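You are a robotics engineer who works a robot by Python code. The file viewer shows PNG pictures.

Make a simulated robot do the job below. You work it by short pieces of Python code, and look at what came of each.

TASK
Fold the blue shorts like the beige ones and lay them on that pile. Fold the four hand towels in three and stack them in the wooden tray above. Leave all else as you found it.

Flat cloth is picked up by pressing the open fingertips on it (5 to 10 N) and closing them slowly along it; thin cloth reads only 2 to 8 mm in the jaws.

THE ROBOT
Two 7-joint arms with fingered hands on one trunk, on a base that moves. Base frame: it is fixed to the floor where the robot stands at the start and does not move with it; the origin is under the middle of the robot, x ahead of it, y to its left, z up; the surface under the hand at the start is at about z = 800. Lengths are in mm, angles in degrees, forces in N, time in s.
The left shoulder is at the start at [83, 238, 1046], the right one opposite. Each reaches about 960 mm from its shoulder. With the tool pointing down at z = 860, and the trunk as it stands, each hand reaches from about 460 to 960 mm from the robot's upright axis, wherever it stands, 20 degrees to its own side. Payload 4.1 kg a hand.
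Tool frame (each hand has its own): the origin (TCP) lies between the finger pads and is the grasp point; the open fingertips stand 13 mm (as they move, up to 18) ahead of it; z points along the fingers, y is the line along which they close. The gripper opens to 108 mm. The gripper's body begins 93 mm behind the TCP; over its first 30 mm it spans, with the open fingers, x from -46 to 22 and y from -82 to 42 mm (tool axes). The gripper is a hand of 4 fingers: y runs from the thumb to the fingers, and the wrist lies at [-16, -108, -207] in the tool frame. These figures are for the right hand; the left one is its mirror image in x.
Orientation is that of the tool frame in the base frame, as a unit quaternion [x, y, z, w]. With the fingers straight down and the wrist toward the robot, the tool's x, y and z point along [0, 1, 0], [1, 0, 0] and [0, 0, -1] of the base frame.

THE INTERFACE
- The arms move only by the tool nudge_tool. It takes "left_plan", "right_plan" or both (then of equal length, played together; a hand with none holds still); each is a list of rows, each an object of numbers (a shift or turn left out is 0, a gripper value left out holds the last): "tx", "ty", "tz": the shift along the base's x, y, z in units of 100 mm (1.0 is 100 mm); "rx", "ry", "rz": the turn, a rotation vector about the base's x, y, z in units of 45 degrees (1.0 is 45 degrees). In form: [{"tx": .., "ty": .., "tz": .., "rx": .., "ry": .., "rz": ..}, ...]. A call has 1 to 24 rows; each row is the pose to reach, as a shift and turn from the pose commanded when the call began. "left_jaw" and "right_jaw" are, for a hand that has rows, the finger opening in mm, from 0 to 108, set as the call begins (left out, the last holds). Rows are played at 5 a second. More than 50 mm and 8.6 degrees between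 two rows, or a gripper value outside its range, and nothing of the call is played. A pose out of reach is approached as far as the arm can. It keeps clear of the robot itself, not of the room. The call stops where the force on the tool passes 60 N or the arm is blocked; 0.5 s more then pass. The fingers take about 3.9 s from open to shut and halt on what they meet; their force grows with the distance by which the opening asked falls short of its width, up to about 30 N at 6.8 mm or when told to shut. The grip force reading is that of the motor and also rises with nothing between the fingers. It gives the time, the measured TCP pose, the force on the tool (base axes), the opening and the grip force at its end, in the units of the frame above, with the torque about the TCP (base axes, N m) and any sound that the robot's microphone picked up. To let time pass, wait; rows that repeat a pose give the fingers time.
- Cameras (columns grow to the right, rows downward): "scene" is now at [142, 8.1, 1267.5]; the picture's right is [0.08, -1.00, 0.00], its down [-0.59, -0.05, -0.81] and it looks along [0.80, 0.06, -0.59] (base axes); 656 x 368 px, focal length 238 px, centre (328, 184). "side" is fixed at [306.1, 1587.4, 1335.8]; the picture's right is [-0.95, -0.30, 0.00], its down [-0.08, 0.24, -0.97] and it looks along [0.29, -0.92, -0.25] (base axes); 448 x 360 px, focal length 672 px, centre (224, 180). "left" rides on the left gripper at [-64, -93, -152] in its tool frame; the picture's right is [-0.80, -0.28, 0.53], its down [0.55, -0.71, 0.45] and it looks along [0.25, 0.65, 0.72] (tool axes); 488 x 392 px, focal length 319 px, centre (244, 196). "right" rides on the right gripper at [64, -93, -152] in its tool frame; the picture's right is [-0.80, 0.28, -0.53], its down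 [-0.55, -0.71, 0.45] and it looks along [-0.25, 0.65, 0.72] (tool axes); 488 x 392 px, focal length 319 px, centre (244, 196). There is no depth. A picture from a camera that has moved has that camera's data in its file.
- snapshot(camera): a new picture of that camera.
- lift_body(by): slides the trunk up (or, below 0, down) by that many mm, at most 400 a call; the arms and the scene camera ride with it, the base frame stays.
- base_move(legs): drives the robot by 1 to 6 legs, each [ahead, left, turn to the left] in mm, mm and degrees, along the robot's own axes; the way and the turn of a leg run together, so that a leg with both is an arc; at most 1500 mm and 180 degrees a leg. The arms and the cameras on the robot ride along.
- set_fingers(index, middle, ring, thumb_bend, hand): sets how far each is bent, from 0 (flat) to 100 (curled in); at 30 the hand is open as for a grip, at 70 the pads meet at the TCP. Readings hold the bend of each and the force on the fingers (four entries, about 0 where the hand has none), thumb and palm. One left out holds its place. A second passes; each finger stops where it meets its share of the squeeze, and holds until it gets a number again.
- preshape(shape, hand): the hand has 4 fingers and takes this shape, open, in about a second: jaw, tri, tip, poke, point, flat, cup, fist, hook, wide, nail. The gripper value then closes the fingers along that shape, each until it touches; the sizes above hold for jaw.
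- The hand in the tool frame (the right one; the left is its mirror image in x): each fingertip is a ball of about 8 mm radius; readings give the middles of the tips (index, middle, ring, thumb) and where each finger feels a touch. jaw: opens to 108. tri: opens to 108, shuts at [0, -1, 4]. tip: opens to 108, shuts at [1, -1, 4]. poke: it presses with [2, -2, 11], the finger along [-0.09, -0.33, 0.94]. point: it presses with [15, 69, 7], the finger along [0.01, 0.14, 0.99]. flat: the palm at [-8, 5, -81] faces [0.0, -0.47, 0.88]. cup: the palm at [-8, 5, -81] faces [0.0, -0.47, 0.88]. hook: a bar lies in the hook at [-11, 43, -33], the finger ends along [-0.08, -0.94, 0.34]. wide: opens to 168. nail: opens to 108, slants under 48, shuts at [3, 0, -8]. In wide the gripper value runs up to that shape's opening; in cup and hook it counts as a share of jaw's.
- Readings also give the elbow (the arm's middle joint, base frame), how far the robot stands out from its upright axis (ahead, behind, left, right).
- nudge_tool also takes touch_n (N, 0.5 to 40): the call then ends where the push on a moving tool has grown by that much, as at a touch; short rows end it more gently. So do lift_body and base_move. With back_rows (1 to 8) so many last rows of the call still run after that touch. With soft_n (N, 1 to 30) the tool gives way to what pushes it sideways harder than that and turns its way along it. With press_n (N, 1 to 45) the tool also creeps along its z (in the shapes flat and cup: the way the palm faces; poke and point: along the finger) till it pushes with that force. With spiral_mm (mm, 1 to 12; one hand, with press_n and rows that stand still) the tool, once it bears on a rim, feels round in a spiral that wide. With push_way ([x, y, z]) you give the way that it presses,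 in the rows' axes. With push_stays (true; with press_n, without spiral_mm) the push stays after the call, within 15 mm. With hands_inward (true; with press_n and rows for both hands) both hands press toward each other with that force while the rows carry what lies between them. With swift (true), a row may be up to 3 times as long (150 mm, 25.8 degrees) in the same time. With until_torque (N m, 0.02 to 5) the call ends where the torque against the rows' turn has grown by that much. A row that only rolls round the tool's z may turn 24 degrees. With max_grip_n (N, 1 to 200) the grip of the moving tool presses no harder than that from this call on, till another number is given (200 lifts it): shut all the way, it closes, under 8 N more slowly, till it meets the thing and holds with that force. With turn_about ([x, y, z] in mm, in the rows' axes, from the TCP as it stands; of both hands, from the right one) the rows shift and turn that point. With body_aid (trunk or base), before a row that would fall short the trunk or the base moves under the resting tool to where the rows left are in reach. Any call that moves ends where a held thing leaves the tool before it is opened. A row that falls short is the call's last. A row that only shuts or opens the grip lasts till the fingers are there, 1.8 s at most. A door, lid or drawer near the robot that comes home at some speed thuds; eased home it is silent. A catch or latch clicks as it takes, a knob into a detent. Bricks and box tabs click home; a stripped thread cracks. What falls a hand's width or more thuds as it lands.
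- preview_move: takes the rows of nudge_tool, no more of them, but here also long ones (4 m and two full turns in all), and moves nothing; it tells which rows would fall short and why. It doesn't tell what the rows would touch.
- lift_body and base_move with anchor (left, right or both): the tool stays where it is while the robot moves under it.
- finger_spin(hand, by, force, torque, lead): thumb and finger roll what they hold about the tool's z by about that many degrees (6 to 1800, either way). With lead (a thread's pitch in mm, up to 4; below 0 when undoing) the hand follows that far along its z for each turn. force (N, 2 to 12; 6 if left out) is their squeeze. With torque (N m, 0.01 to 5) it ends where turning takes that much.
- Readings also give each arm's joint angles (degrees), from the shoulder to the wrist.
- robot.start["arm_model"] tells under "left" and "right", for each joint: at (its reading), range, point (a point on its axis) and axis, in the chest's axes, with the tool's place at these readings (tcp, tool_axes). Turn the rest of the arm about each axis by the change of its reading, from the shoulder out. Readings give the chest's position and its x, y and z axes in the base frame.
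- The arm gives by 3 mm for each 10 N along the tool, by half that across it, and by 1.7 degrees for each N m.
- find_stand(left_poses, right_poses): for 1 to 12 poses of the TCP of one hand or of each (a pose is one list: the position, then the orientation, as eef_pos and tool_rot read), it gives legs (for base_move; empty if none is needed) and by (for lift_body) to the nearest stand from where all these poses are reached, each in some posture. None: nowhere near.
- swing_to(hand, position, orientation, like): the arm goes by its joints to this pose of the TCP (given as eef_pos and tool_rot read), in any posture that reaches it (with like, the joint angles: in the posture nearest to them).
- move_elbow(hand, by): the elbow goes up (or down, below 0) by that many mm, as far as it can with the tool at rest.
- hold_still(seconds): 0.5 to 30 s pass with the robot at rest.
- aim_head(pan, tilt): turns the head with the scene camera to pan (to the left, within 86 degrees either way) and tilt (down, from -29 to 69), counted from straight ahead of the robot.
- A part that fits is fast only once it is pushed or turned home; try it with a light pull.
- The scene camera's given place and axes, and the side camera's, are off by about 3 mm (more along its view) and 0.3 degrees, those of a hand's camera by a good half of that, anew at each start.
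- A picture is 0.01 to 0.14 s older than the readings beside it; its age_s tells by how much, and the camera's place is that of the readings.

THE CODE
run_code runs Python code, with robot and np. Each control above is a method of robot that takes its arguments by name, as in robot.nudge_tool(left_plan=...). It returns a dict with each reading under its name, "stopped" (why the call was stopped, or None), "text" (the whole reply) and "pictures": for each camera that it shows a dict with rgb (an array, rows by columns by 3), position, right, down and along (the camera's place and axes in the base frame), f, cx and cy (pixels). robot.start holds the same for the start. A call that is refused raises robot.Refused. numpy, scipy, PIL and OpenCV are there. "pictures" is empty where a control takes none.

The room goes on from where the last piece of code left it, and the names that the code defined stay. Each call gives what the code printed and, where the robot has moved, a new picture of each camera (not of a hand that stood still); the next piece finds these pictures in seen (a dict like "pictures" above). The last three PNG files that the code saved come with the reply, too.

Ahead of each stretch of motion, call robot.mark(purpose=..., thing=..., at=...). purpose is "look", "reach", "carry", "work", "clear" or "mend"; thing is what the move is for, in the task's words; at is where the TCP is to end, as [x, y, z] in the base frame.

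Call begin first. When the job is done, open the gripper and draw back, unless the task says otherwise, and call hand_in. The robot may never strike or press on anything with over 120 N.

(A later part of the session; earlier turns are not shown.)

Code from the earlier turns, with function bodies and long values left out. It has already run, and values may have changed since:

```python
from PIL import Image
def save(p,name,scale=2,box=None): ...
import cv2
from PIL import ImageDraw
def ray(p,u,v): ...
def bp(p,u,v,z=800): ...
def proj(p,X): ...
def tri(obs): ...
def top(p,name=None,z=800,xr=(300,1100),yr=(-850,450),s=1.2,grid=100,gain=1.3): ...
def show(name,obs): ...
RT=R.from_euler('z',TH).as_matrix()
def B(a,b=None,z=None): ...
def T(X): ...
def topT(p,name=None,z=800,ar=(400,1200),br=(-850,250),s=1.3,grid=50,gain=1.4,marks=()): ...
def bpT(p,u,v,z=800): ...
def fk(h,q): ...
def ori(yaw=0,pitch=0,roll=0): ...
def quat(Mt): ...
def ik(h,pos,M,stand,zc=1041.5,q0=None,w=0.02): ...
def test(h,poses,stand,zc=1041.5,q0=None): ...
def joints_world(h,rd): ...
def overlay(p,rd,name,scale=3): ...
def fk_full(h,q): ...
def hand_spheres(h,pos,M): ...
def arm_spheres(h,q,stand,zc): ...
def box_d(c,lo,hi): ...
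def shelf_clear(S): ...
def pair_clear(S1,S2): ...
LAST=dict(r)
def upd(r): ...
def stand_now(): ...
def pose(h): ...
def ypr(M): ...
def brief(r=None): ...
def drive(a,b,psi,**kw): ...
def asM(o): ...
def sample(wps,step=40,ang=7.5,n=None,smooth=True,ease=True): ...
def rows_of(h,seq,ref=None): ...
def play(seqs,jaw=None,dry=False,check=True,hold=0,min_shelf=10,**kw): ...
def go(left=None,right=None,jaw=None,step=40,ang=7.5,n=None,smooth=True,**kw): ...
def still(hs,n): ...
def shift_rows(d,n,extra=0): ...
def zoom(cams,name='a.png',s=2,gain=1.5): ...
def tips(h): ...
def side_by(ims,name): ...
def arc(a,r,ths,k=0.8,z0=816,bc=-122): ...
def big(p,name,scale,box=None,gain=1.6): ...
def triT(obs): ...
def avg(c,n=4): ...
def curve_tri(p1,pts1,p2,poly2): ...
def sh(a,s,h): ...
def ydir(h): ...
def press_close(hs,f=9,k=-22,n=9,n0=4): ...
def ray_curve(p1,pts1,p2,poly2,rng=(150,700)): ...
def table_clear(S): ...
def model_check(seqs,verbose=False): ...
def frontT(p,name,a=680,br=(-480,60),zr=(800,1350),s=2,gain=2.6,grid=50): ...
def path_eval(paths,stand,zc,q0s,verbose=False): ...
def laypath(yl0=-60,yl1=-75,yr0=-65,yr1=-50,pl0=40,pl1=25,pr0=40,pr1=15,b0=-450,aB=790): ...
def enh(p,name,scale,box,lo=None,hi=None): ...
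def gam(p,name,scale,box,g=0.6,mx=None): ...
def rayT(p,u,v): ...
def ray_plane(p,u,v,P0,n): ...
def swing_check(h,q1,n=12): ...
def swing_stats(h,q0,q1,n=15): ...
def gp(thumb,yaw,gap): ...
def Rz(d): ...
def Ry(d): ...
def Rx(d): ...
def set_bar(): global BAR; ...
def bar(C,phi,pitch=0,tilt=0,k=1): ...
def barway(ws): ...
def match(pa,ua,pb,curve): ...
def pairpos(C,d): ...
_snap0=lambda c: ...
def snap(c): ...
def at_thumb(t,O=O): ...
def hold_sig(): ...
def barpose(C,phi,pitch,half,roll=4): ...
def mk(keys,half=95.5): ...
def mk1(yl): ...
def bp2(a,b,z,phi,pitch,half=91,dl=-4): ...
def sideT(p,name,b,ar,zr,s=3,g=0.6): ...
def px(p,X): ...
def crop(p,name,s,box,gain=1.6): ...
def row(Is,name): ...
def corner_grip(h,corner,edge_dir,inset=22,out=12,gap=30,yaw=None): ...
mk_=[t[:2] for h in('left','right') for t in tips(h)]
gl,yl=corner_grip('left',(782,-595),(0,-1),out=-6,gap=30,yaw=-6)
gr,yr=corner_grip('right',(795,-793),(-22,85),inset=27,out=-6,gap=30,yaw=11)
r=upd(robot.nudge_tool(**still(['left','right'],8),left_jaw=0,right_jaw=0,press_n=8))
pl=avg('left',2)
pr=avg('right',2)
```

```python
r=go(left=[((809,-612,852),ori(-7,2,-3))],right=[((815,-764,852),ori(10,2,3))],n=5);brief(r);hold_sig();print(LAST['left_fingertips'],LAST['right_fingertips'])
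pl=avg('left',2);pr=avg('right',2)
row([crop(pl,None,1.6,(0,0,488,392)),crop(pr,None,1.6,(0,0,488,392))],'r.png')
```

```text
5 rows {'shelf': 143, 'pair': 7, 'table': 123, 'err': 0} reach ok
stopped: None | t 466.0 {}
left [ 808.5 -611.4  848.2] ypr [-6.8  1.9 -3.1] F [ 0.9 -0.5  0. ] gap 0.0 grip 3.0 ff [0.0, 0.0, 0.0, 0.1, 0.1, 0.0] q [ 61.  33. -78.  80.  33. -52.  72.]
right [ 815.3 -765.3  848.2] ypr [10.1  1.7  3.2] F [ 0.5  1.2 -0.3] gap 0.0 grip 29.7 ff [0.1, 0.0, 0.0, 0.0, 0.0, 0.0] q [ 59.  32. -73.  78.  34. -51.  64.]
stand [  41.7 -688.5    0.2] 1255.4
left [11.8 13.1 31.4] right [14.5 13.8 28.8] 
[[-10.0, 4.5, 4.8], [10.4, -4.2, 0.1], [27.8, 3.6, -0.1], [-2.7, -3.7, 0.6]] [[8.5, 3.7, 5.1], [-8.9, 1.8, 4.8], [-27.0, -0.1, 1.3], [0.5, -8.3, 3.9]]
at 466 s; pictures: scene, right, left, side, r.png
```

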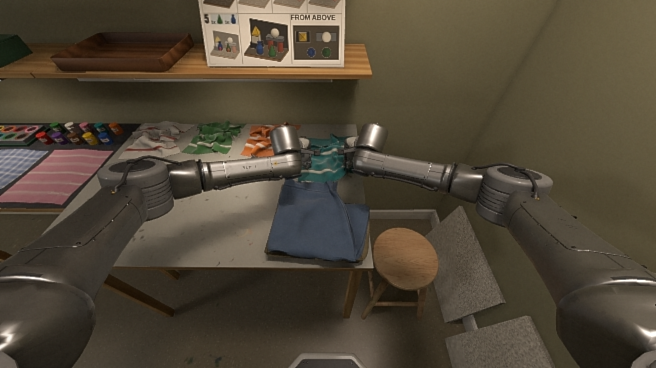

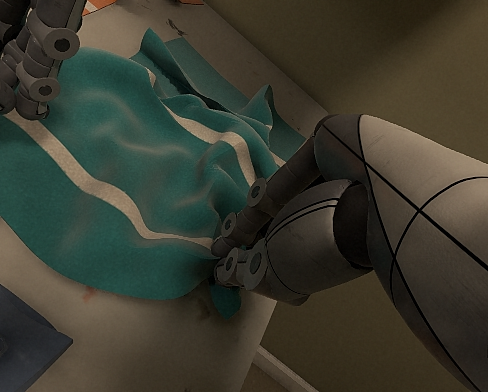

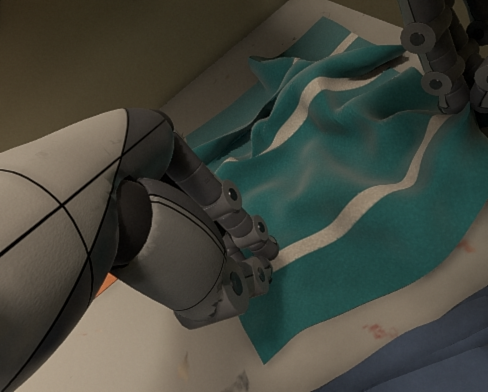

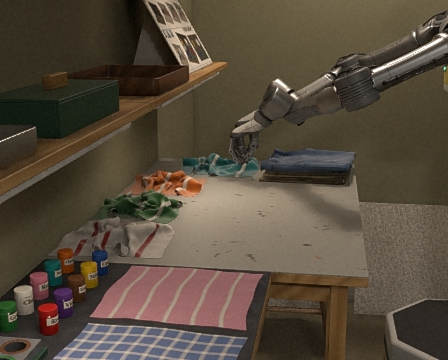

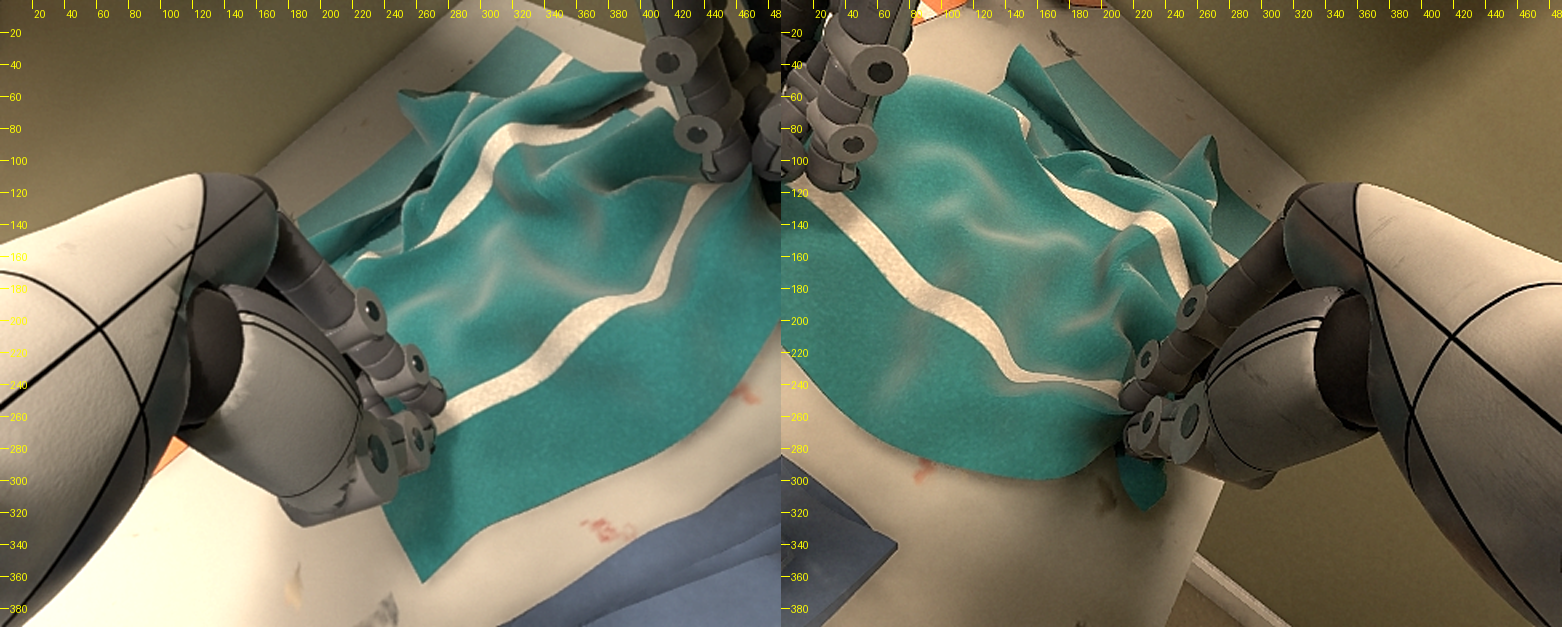

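```python
c=bpT(pl,264,364,802);e1=bpT(pl,305,330,802);e2=bpT(pl,380,298,802);s1=bpT(pl,240,318,802);print(c,e1,e2,s1)
topT(pl,'t1.png',z=802,ar=(720,940),br=(-830,-540),s=3,gain=1.6,grid=20)
```

```text
[ 773.1 -575.5  802. ] [ 776.3 -608.6  802. ] [ 767.8 -656.5  802. ] [ 807.5 -571.6  802. ]
at 466 s; pictures: t1.png
```

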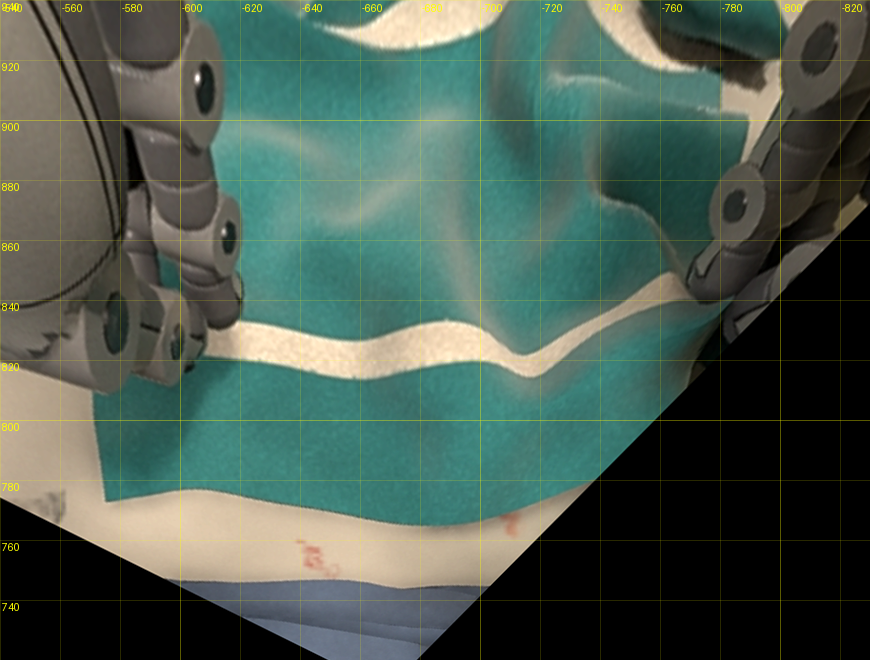

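```python
gl,yl=corner_grip('left',(775,-575.5),(0,-1),inset=23,out=-7,gap=34,yaw=0)
r=go(left=[((gl[0],gl[1],840),ori(0,2,-1)),((*gl,817),ori(0,2.0,-1))],n=7,jaw=34);brief(r);print(tips('left'))
r=press_close(['left'],f=8,k=15,n=8,n0=4);hold_sig()
pl=avg('left',2);pr=avg('right',2)
row([crop(pl,None,3,(160,140,420,380)),crop(pr,None,3,(0,0,260,240))],'r.png')
```

```text
7 rows {'shelf': 143, 'pair': 20, 'table': 113, 'err': 0} reach ok
stopped: None | t 468.1 {}
left [ 806.9 -598.7  816.3] ypr [-0.1  2.1 -0.8] F [ 2.2 -2.1  0.8] gap 36.1 grip 0.0 ff [0.0, 0.1, 0.0, 0.0, 0.1, 0.1] q [ 59.  30. -79.  76.  28. -55.  79.]
right [ 815.4 -765.2  848.2] ypr [10.1  1.7  3.2] F [0.6 1.4 0. ] gap 0.0 grip 30.4 ff [0.0, 0.0, 0.0, 0.0, 0.1, 0.1] q [ 59.  32. -73.  78.  35. -51.  64.]
stand [  41.7 -688.5    0.2] 1255.7
[[ 832.  -606.9  813.5]
 [ 832.  -588.8  813.5]
 [ 832.3 -570.6  816.3]
 [ 782.2 -596.4  812.2]]
stopped: None | t 469.4 {}
left [ 807.8 -599.7  811.5] ypr [-0.1  2.1 -0.8] F [2.6 0.1 6.4] gap 29.0 grip 2.6 ff [0.0, 0.0, 0.1, 0.0, 0.0, 0.0] q [ 59.  30. -79.  75.  28. -55.  79.]
right [ 815.5 -765.3  848.1] ypr [10.1  1.7  3.2] F [0.3 0.9 0.6] gap 0.0 grip 29.9 ff [0.0, 0.0, 0.0, 0.0, 0.0, 0.0] q [ 59.  32. -73.  77.  35. -51.  64.]
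stand [  41.7 -688.5    0.2] 1255.7
stopped: None | t 471.9 {}
left [ 822.6 -600.9  812.3] ypr [-0.1  2.4 -1. ] F [-1.  -0.8 11.5] gap 3.1 grip 30.2 ff [0.1, 0.0, 0.0, 0.0, 0.0, 0.0] q [ 60.  28. -79.  71.  29. -52.  77.]
right [ 814.9 -765.6  848.6] ypr [10.1  1.7  3.2] F [ 0.2  0.6 -0.4] gap 0.0 grip 30.3 ff [0.0, 0.0, 0.1, 0.0, 0.0, 0.1] q [ 59.  32. -73.  77.  35. -51.  64.]
stand [  41.7 -688.5    0.2] 1255.8
[[[-8.8, 9.3, 4.0], [9.1, 7.1, 3.3], [26.6, 4.3, 0.5], [-3.0, -0.8, -0.7]]]
left [12.6 15.  30.1] right [14.5 13.8 28.8]
at 472 s; pictures: scene, left, side, r.png
```

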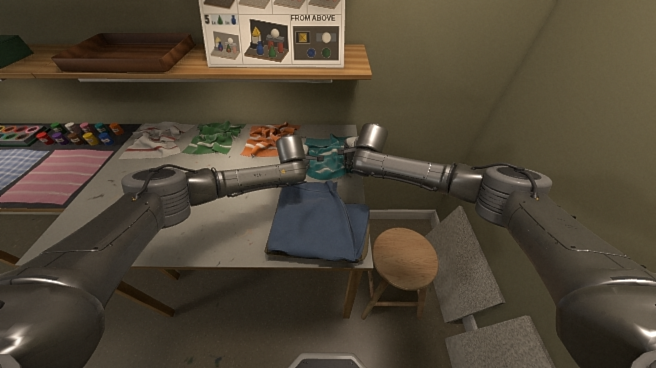

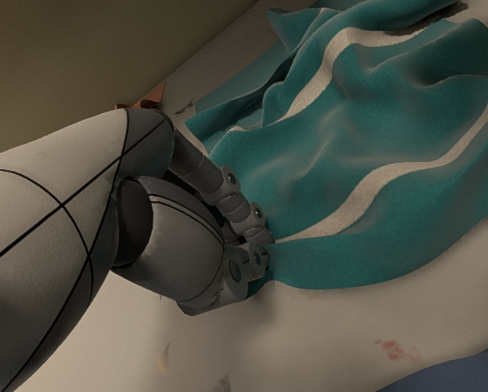

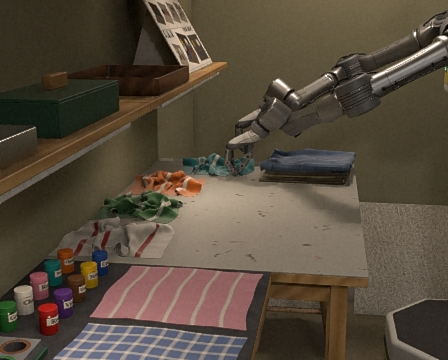

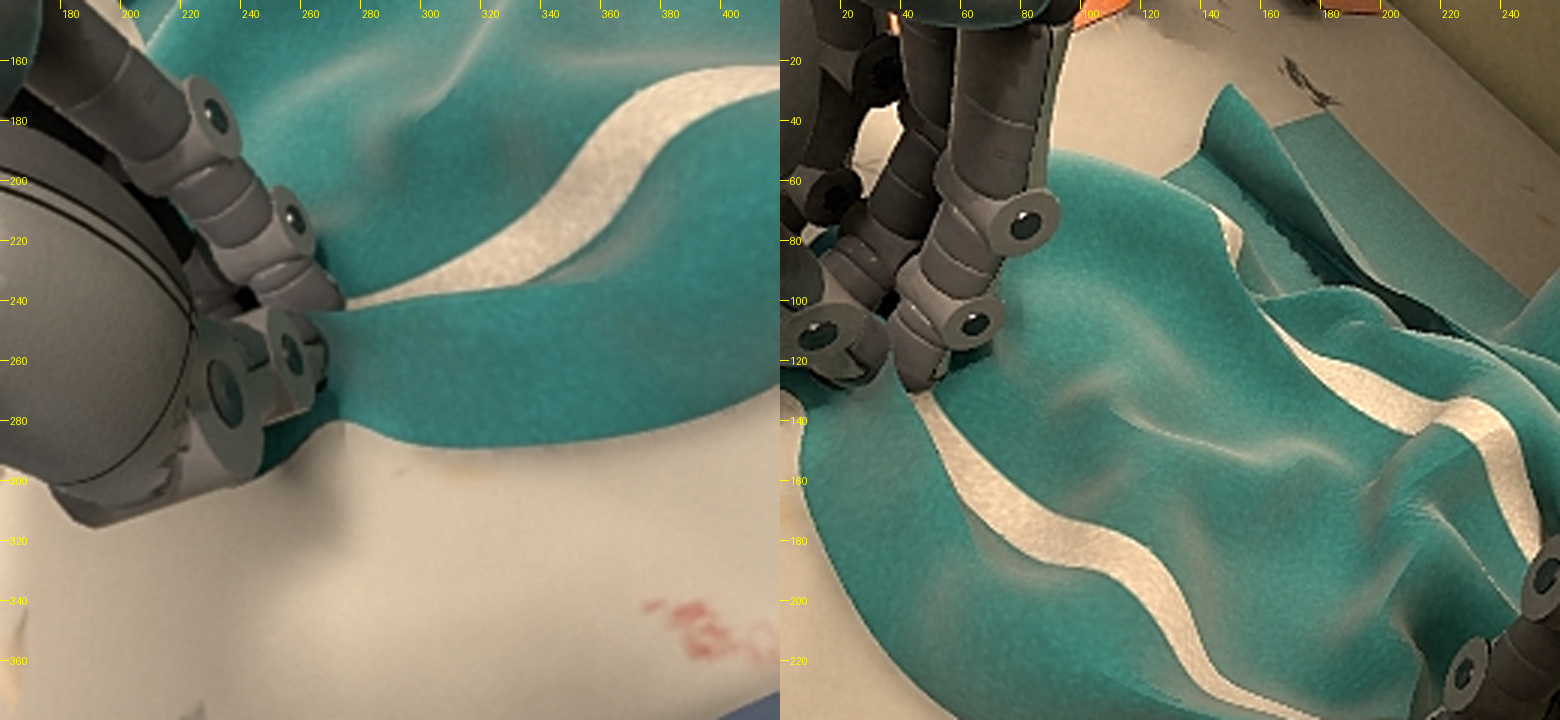

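```python
robot.mark(purpose='carry',thing='teal hand towel (lift to shake it out)',at=B(790,-590,1200).tolist())
r=go(left=[((815,-597,860),ori(-2,2,-3)),((800,-592,960),ori(-3,2,-4))],right=[((814,-768,870),ori(7,2,3)),((800,-774,960),ori(3,2,4))],n=9);brief(r);hold_sig()
pl=avg('left',2);pr=avg('right',2);ps=avg('scene',2)
row([crop(pl,None,1.6,(0,0,488,392)),crop(pr,None,1.6,(0,0,488,392))],'r.png');crop(ps,'s.png',7,(270,90,390,200))
```

```text
9 rows {'shelf': 72, 'pair': 25, 'table': 138, 'err': 0} reach ok
stopped: None | t 474.2 {}
left [ 799.8 -590.5  953.9] ypr [-3.   1.7 -4. ] F [-0.4 -0.4 -1.1] gap 2.1 grip 29.6 ff [0.0, 0.0, 0.0, 0.0, 0.0, 0.1] q [ 66.  41. -73.  93.  40. -63.  74.]
right [ 800.6 -773.9  959.9] ypr [2.8 2.3 3.7] F [0.3 1.3 0.5] gap 0.0 grip 29.9 ff [0.1, 0.0, 0.1, 0.0, 0.0, 0.1] q [ 64.  38. -68.  92.  37. -67.  72.]
stand [  41.7 -688.5    0.2] 1256.3
left [11.7 15.9 30.3] right [14.5 13.8 28.8]
at 475 s; pictures: scene, right, left, side, r.png, s.png
```

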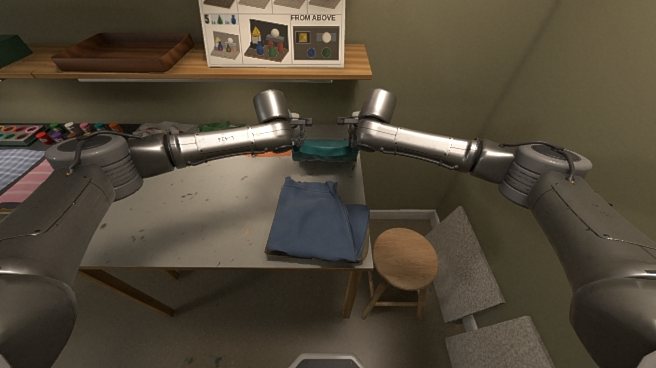

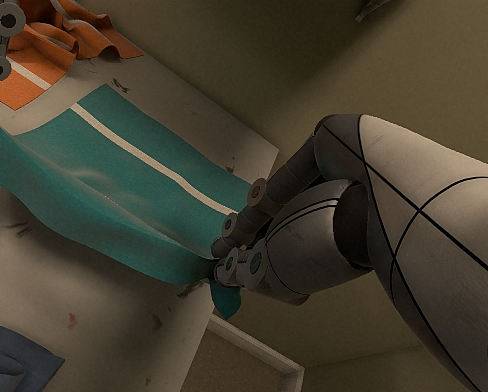

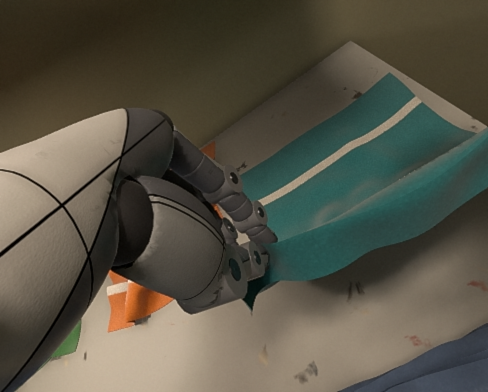

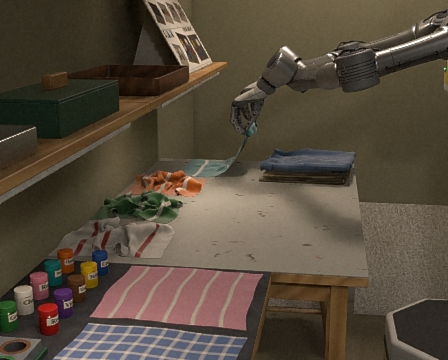

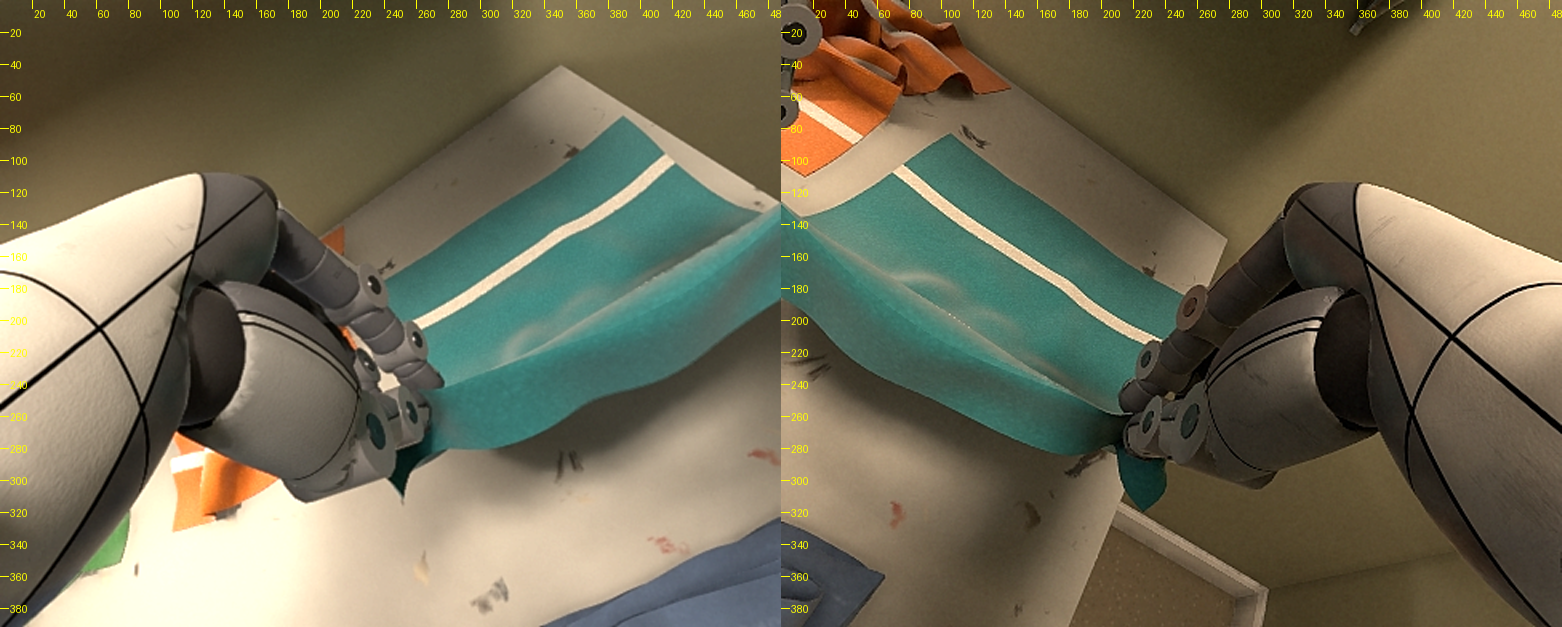

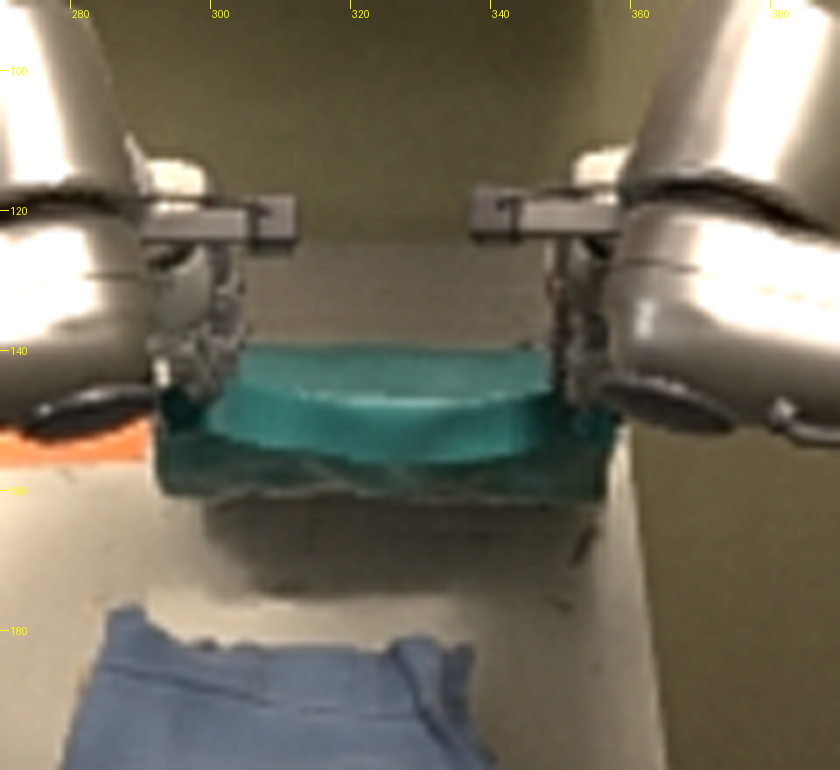

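```python
fl=bpT(pr,106,83,802);fr=bpT(pl,389,72,802);print(fl,fr,np.linalg.norm(fl-fr),'stripe',bpT(pr,73,106,802),bpT(pl,418,99,802))
r=go(left=[((778,-589,1050),ori(-3,4,-4)),((775,-587,1185),ori(-3,6,-4))],right=[((778,-777,1050),ori(3,4,4)),((775,-779,1185),ori(3,6,4))],n=11);brief(r);hold_sig()
pd=avg('side',2);ps=avg('scene',2)
def front2(p,name,a,br,zr,s=2.5,gain=1.6):
    W=int((br[1]-br[0])*s);H=int((zr[1]-zr[0])*s);bs=br[1]-(np.arange(W)+.5)/s;zs=zr[1]-(np.arange(H)+.5)/s
    Z,B_=np.meshgrid(zs,bs,indexing='ij');P=np.stack([np.full_like(B_,a),B_,Z],-1)@RT.T
    uv=proj(p,P).astype(np.float32);im=cv2.remap(p['rgb'],uv[...,0]-.5,uv[...,1]-.5,cv2.INTER_CUBIC)
    I=Image.fromarray(np.clip(im*float(gain),0,255).astype(np.uint8));d=ImageDraw.Draw(I,'RGBA')
    for x in range(int(np.ceil(br[0]/50))*50,int(br[1])+1,50): c=(br[1]-x)*s;d.line([(c,0),(c,H)],fill=(255,255,0,50));d.text((c+2,2),str(x),fill=(255,255,0,255))
    for z in range(int(np.ceil(zr[0]/50))*50,int(zr[1])+1,50): r_=(zr[1]-z)*s;d.line([(0,r_),(W,r_)],fill=(255,255,0,50));d.text((2,r_),str(z),fill=(255,255,0,255))
    if name: I.save(name)
    return I
row([front2(ps,None,780,(-840,-530),(790,1230),s=2),sideT(pd,None,-570,(690,920),(790,1230),s=2)],'s.png')
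```

```text
[1030.  -564.1  802. ] [1031.9 -809.6  802. ] 245.48007616120188 stripe [ 965.3 -564.3  802. ] [ 965.4 -801.9  802. ]
11 rows {'shelf': 62, 'pair': 38, 'table': 286, 'err': 0} reach ok
stopped: None | t 477.3 {}
left [ 775.  -586.8 1185.7] ypr [-3.   5.5 -4.2] F [ 0.7 -4.5 -0.6] gap 0.0 grip 30.5 ff [0.0, 0.0, 0.1, 0.0, 0.1, 0.0] q [ 83.  50. -64. 105.  57. -78.  72.]
right [ 775.1 -777.9 1185.7] ypr [3.  5.6 4.4] F [ 1.1  4.4 -1.3] gap 0.0 grip 30.0 ff [0.1, 0.1, 0.0, 0.1, 0.0, 0.0] q [ 80.  47. -59. 104.  54. -82.  71.]
stand [  41.7 -688.5    0.2] 1255.4
left [11.9 14.7 30.4] right [14.5 13.8 28.8]
at 480 s; pictures: scene, right, left, side, s.png
```

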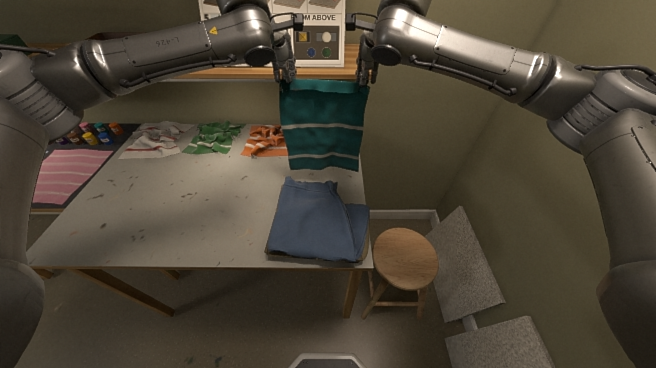

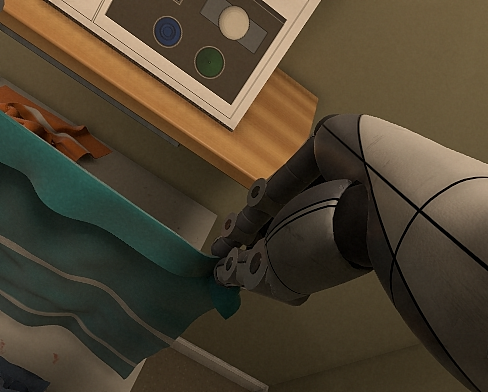

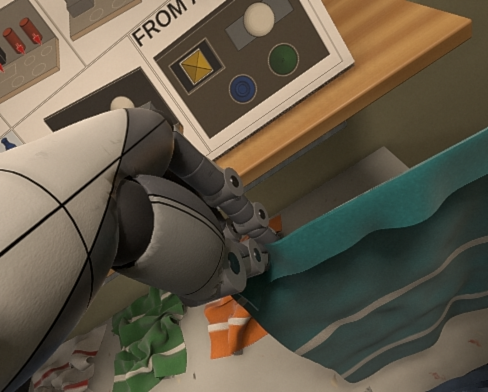

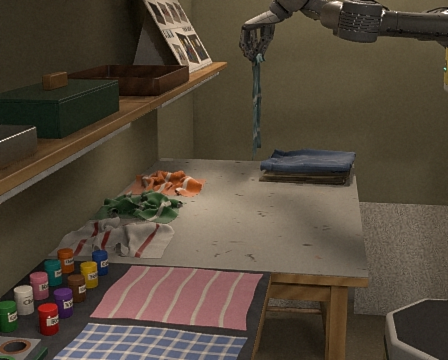

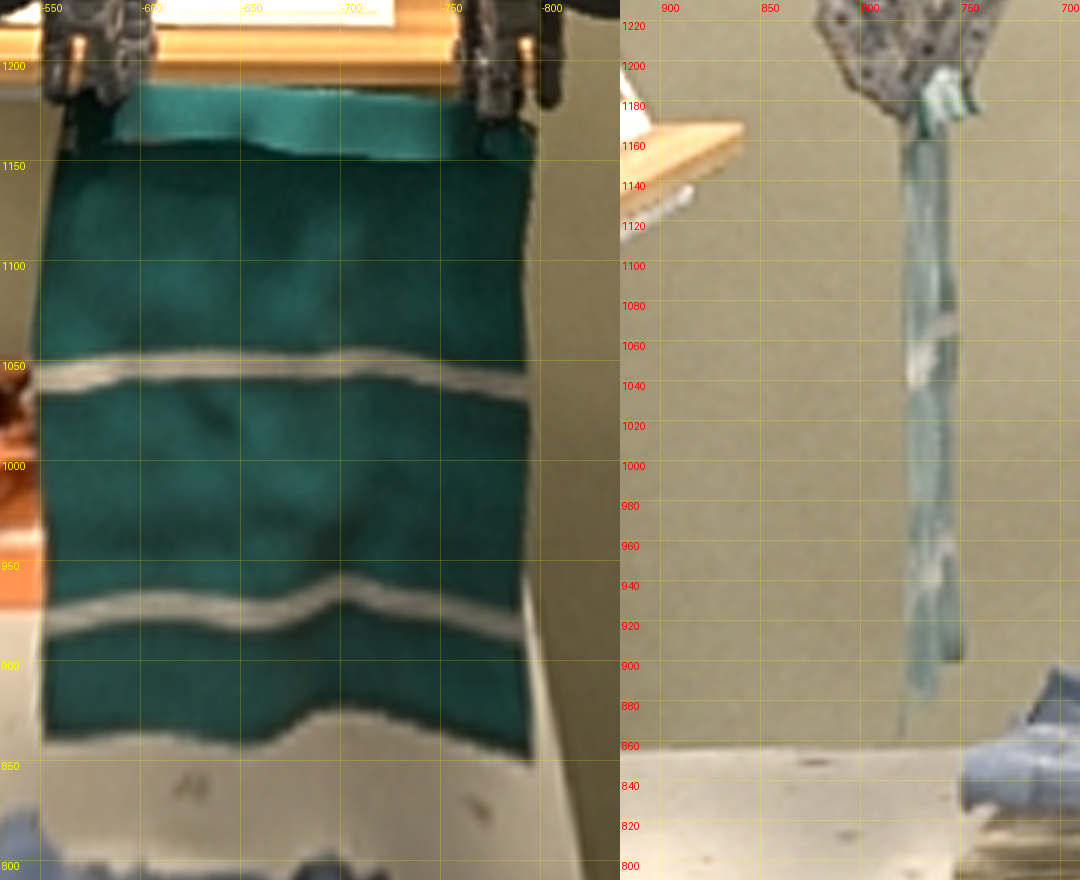

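```python
robot.mark(purpose='carry',thing='teal hand towel (to the free table)',at=B(800,30,1150).tolist())
r=go(left=[((792,-588.5,1205),None)],right=[((792,-776.5,1205),None)],n=3)
r=drive(45,-70,0);brief(r);hold_sig()
pd=avg('side',2);ps=avg('scene',2)
st,_=stand_now()
row([front2(ps,None,795,(st[1]-160,st[1]+160),(790,1230),s=2),sideT(pd,None,st[1]+120,(690,920),(790,1230),s=2)],'s.png')
```

```text
3 rows {'shelf': 95, 'pair': 43, 'table': 444, 'err': 0} reach ok
stopped: None | t 486.2 {}
left [ 795.5   26.8 1204.4] ypr [-3.   5.9 -4.1] F [ 1.2 -1.3 -1.2] gap 0.0 grip 29.7 ff [0.0, 0.0, 0.1, 0.0, 0.0, 0.1] q [ 85.  49. -64. 100.  58. -77.  70.]
right [ 795.3 -161.8 1204. ] ypr [3.  5.9 4.2] F [0.3 2.  0.5] gap 0.0 grip 30.4 ff [0.1, 0.0, 0.0, 0.0, 0.1, 0.0] q [ 82.  46. -58. 100.  55. -82.  68.]
stand [ 41.8 -71.   -0.1] 1255.5
left [12.4 15.1 30.8] right [14.5 13.8 28.8]
at 486 s; pictures: scene, right, left, side, s.png
```

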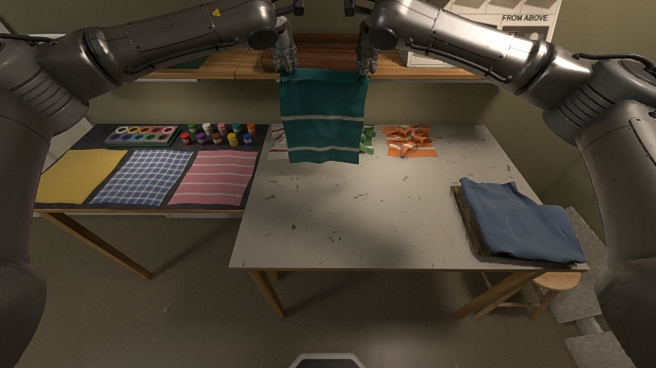

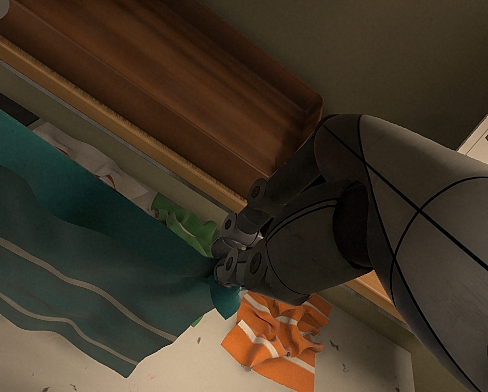

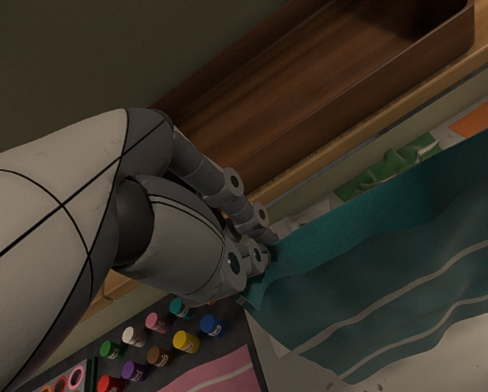

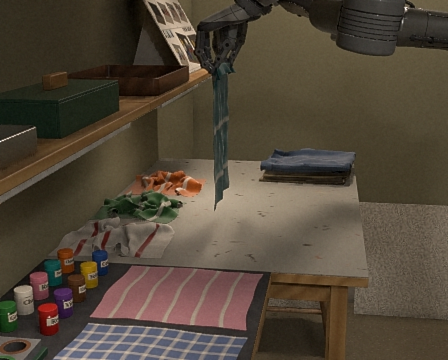

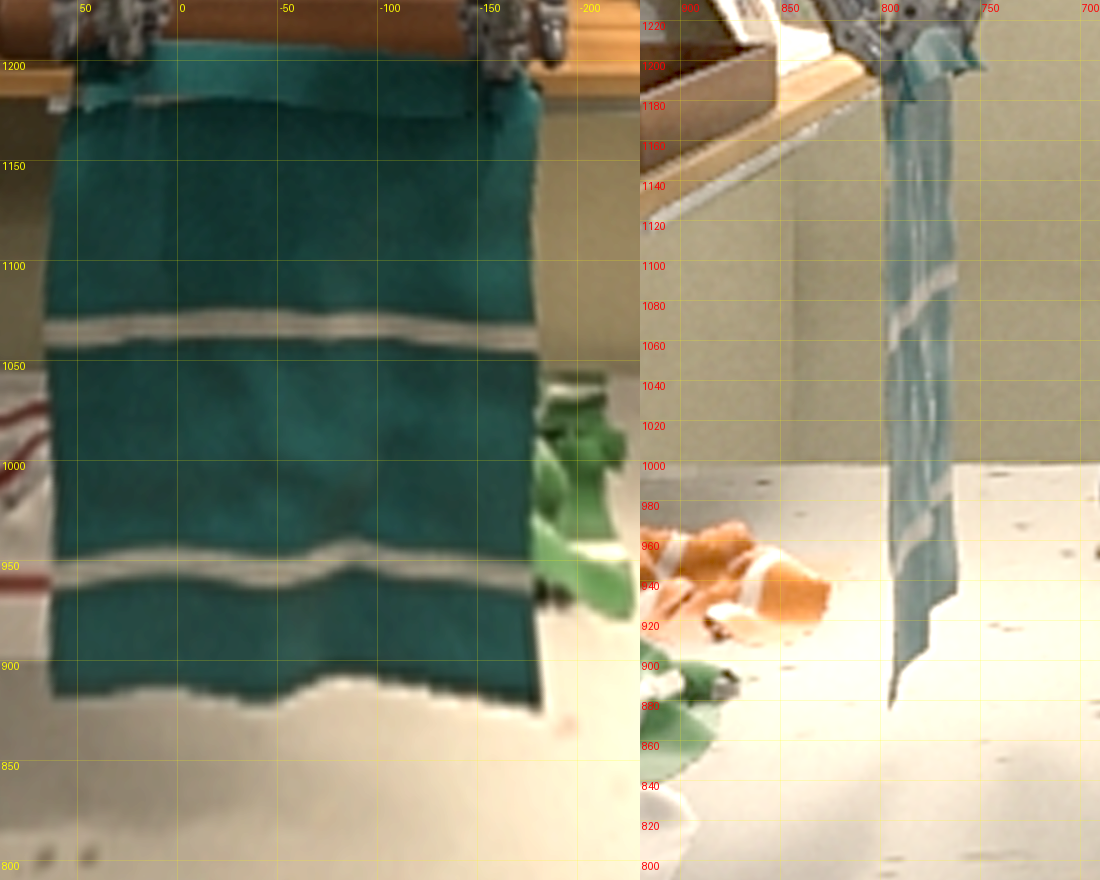

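```python
def tb(a,z,pitch=0,b=-67.5,half=94,dy=3,roll=4,phi=0):
    l,rr=barpose((a,b,z),phi,pitch,half);return (l[0],ori(phi-dy,pitch,-roll)),(rr[0],ori(phi+dy,pitch,roll))
def go2(W_,**kw): return go(left=[w[0] for w in W_],right=[w[1] for w in W_],**kw)
robot.mark(purpose='work',thing='teal hand towel (lay it out and fold the near third over)',at=B(640,26,822).tolist())
r=go2([tb(818,1155,6),tb(814,1127,6),tb(785,1108,5),tb(740,1073,4),tb(660,997,2),tb(600,937,0),tb(570,902,-4)],n=20);brief(r);hold_sig()
pl=avg('left',3);pr=avg('right',3);pd=avg('side',3);ps=avg('scene',3)
row([topT(p,None,z=802,ar=(520,880),br=(-240,110),s=1.5,gain=1.5,grid=20) for p in(pl,ps,pr)],'t1.png')
sideT(pd,'d.png',60,(500,880),(780,950),s=3.2)
```

```text
20 rows {'shelf': 36, 'pair': 41, 'table': 202, 'err': 0} reach ok
stopped: None | t 490.8 {}
left [569.1  26.3 902. ] ypr [-3.1 -4.2 -4.1] F [ 2.1 -1.4 -1. ] gap 0.0 grip 30.4 ff [0.0, 0.0, 0.0, 0.1, 0.1, 0.1] q [ 53.  50. -79. 131.  26. -81.  94.]
right [ 568.9 -161.1  902.8] ypr [ 2.8 -3.8  4.1] F [0.2 2.2 0.8] gap 0.0 grip 29.8 ff [0.0, 0.0, 0.0, 0.0, 0.0, 0.1] q [ 49.  46. -74. 130.  25. -85.  91.]
stand [ 41.8 -71.1  -0.1] 1255.6
left [13.3 14.1 30. ] right [14.8 12.5 27.9]
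at 491 s; pictures: scene, right, left, side, t1.png, d.png
```

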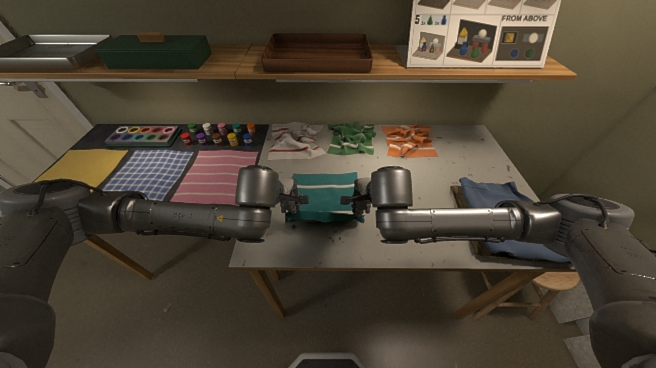

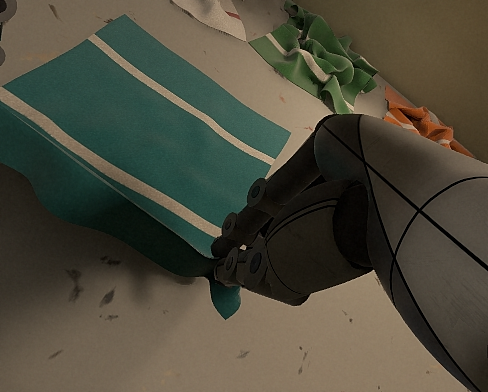

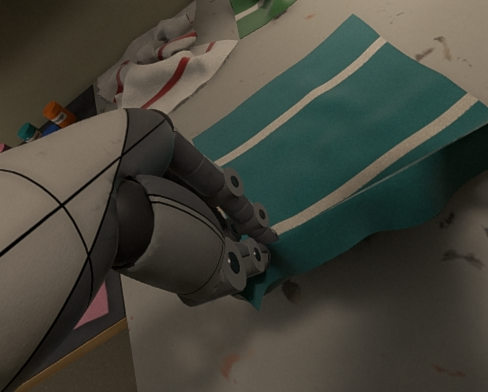

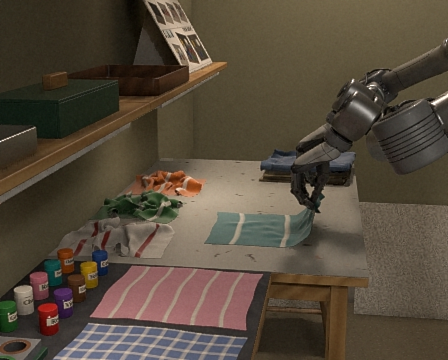

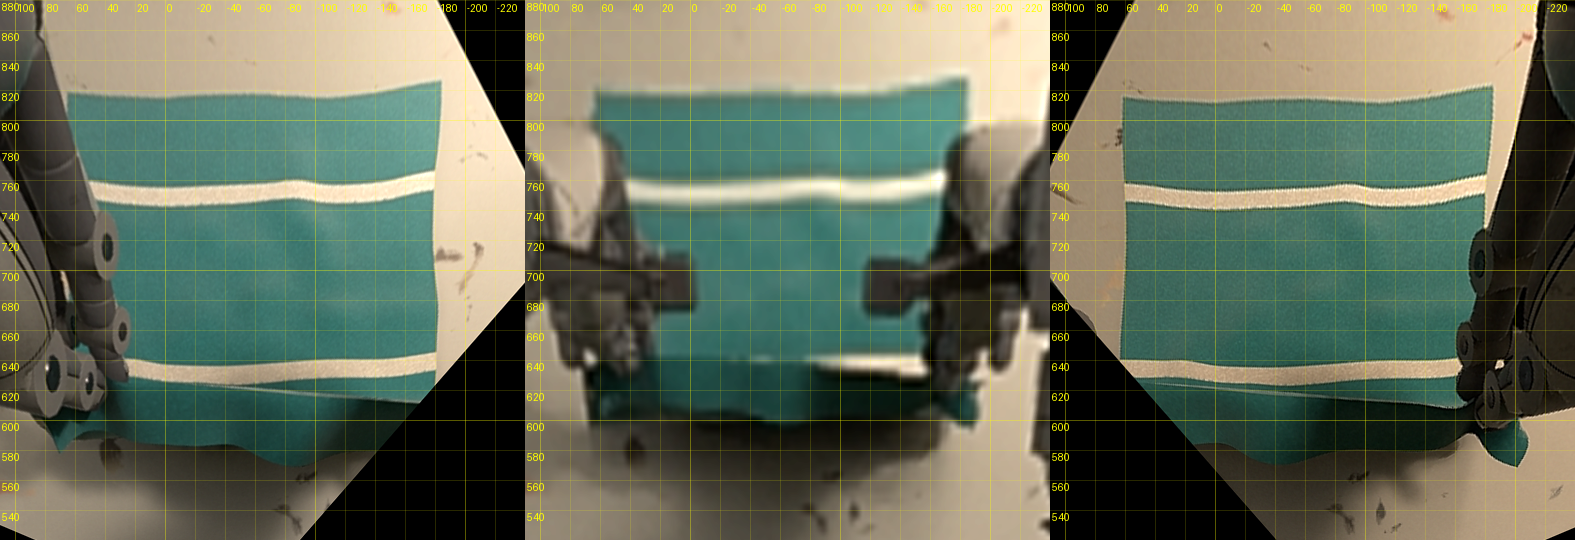

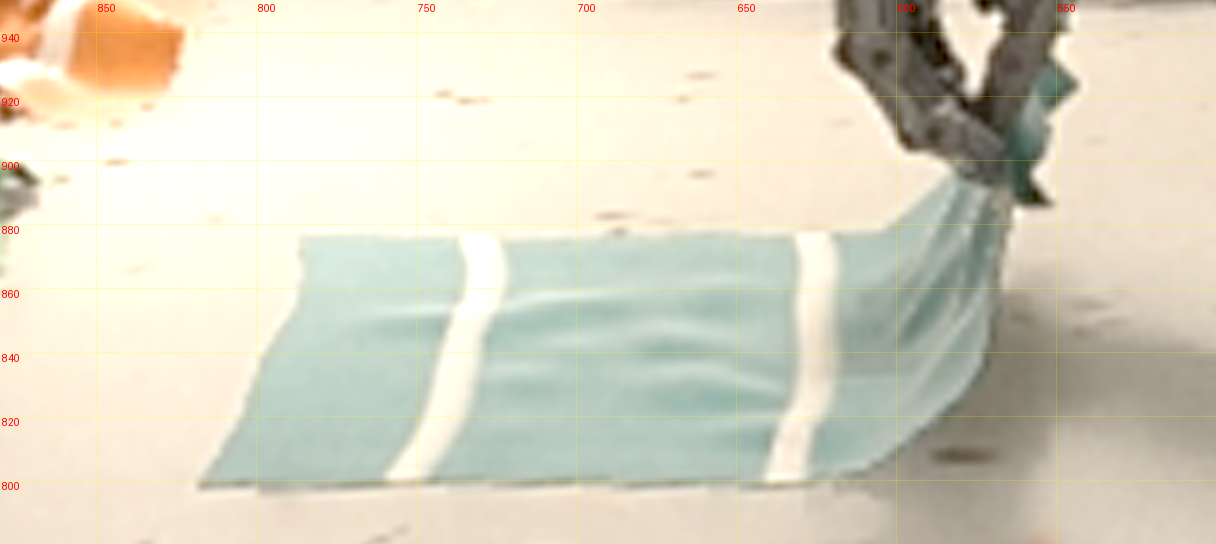

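```python
r=go2([tb(573,887,-6),tb(600,871,-10),tb(632,843,-12),tb(661,821,-10,roll=2)],n=10);brief(r)
robot.mark(purpose='clear',thing='teal hand towel',at=B(730,30,860).tolist())
r=go2([tb(671,819.5,0,roll=1)],n=5,jaw=24,check=False)
r=go2([tb(700,819,3,roll=1),tb(722,821,3,roll=1),tb(745,865,2,roll=2,b=-64,half=97)],n=9,check=False);brief(r)
pl=avg('left',3);pr=avg('right',3);pd=avg('side',3);ps=avg('scene',3)
row([topT(p,None,z=804,ar=(540,880),br=(-240,110),s=1.5,gain=1.5,grid=20) for p in(pl,ps,pr)],'t1.png')
sideT(pd,'d.png',60,(500,880),(780,950),s=3.2)
```

```text
10 rows {'shelf': 255, 'pair': 29, 'table': 126, 'err': 0} reach ok
stopped: None | t 493.4 {}
left [661.7  26.6 820.7] ypr [-3.  -9.7 -2.1] F [ 0.4 -1.5 -1. ] gap 0.0 grip 29.4 ff [0.1, 0.0, 0.0, 0.0, 0.1, 0.1] q [ 55.  42. -80. 105.  34. -68.  83.]
right [ 661.1 -161.4  820.4] ypr [  3.3 -10.2   1.9] F [-0.7  2.   0.9] gap 0.0 grip 30.3 ff [0.1, 0.0, 0.0, 0.0, 0.0, 0.0] q [ 52.  39. -76. 104.  34. -71.  79.]
stand [ 41.8 -71.1  -0.1] 1255.0
stopped: None | t 497.3 {}
left [744.7  33.  864.7] ypr [-3.2  2.2 -1.7] F [ 1.3 -0.9 -0.9] gap 24.8 grip 0.1 ff [0.1, 0.0, 0.0, 0.0, 0.0, 0.1] q [ 58.  42. -79.  98.  26. -62.  83.]
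right [ 745.1 -161.3  865.2] ypr [2.8 2.  2.1] F [ 0.1  1.3 -1.2] gap 25.4 grip 0.1 ff [0.0, 0.1, 0.0, 0.0, 0.1, 0.0] q [ 55.  38. -74.  97.  26. -66.  80.]
stand [ 41.8 -71.1  -0.1] 1255.9
at 497 s; pictures: scene, right, left, side, t1.png, d.png
```

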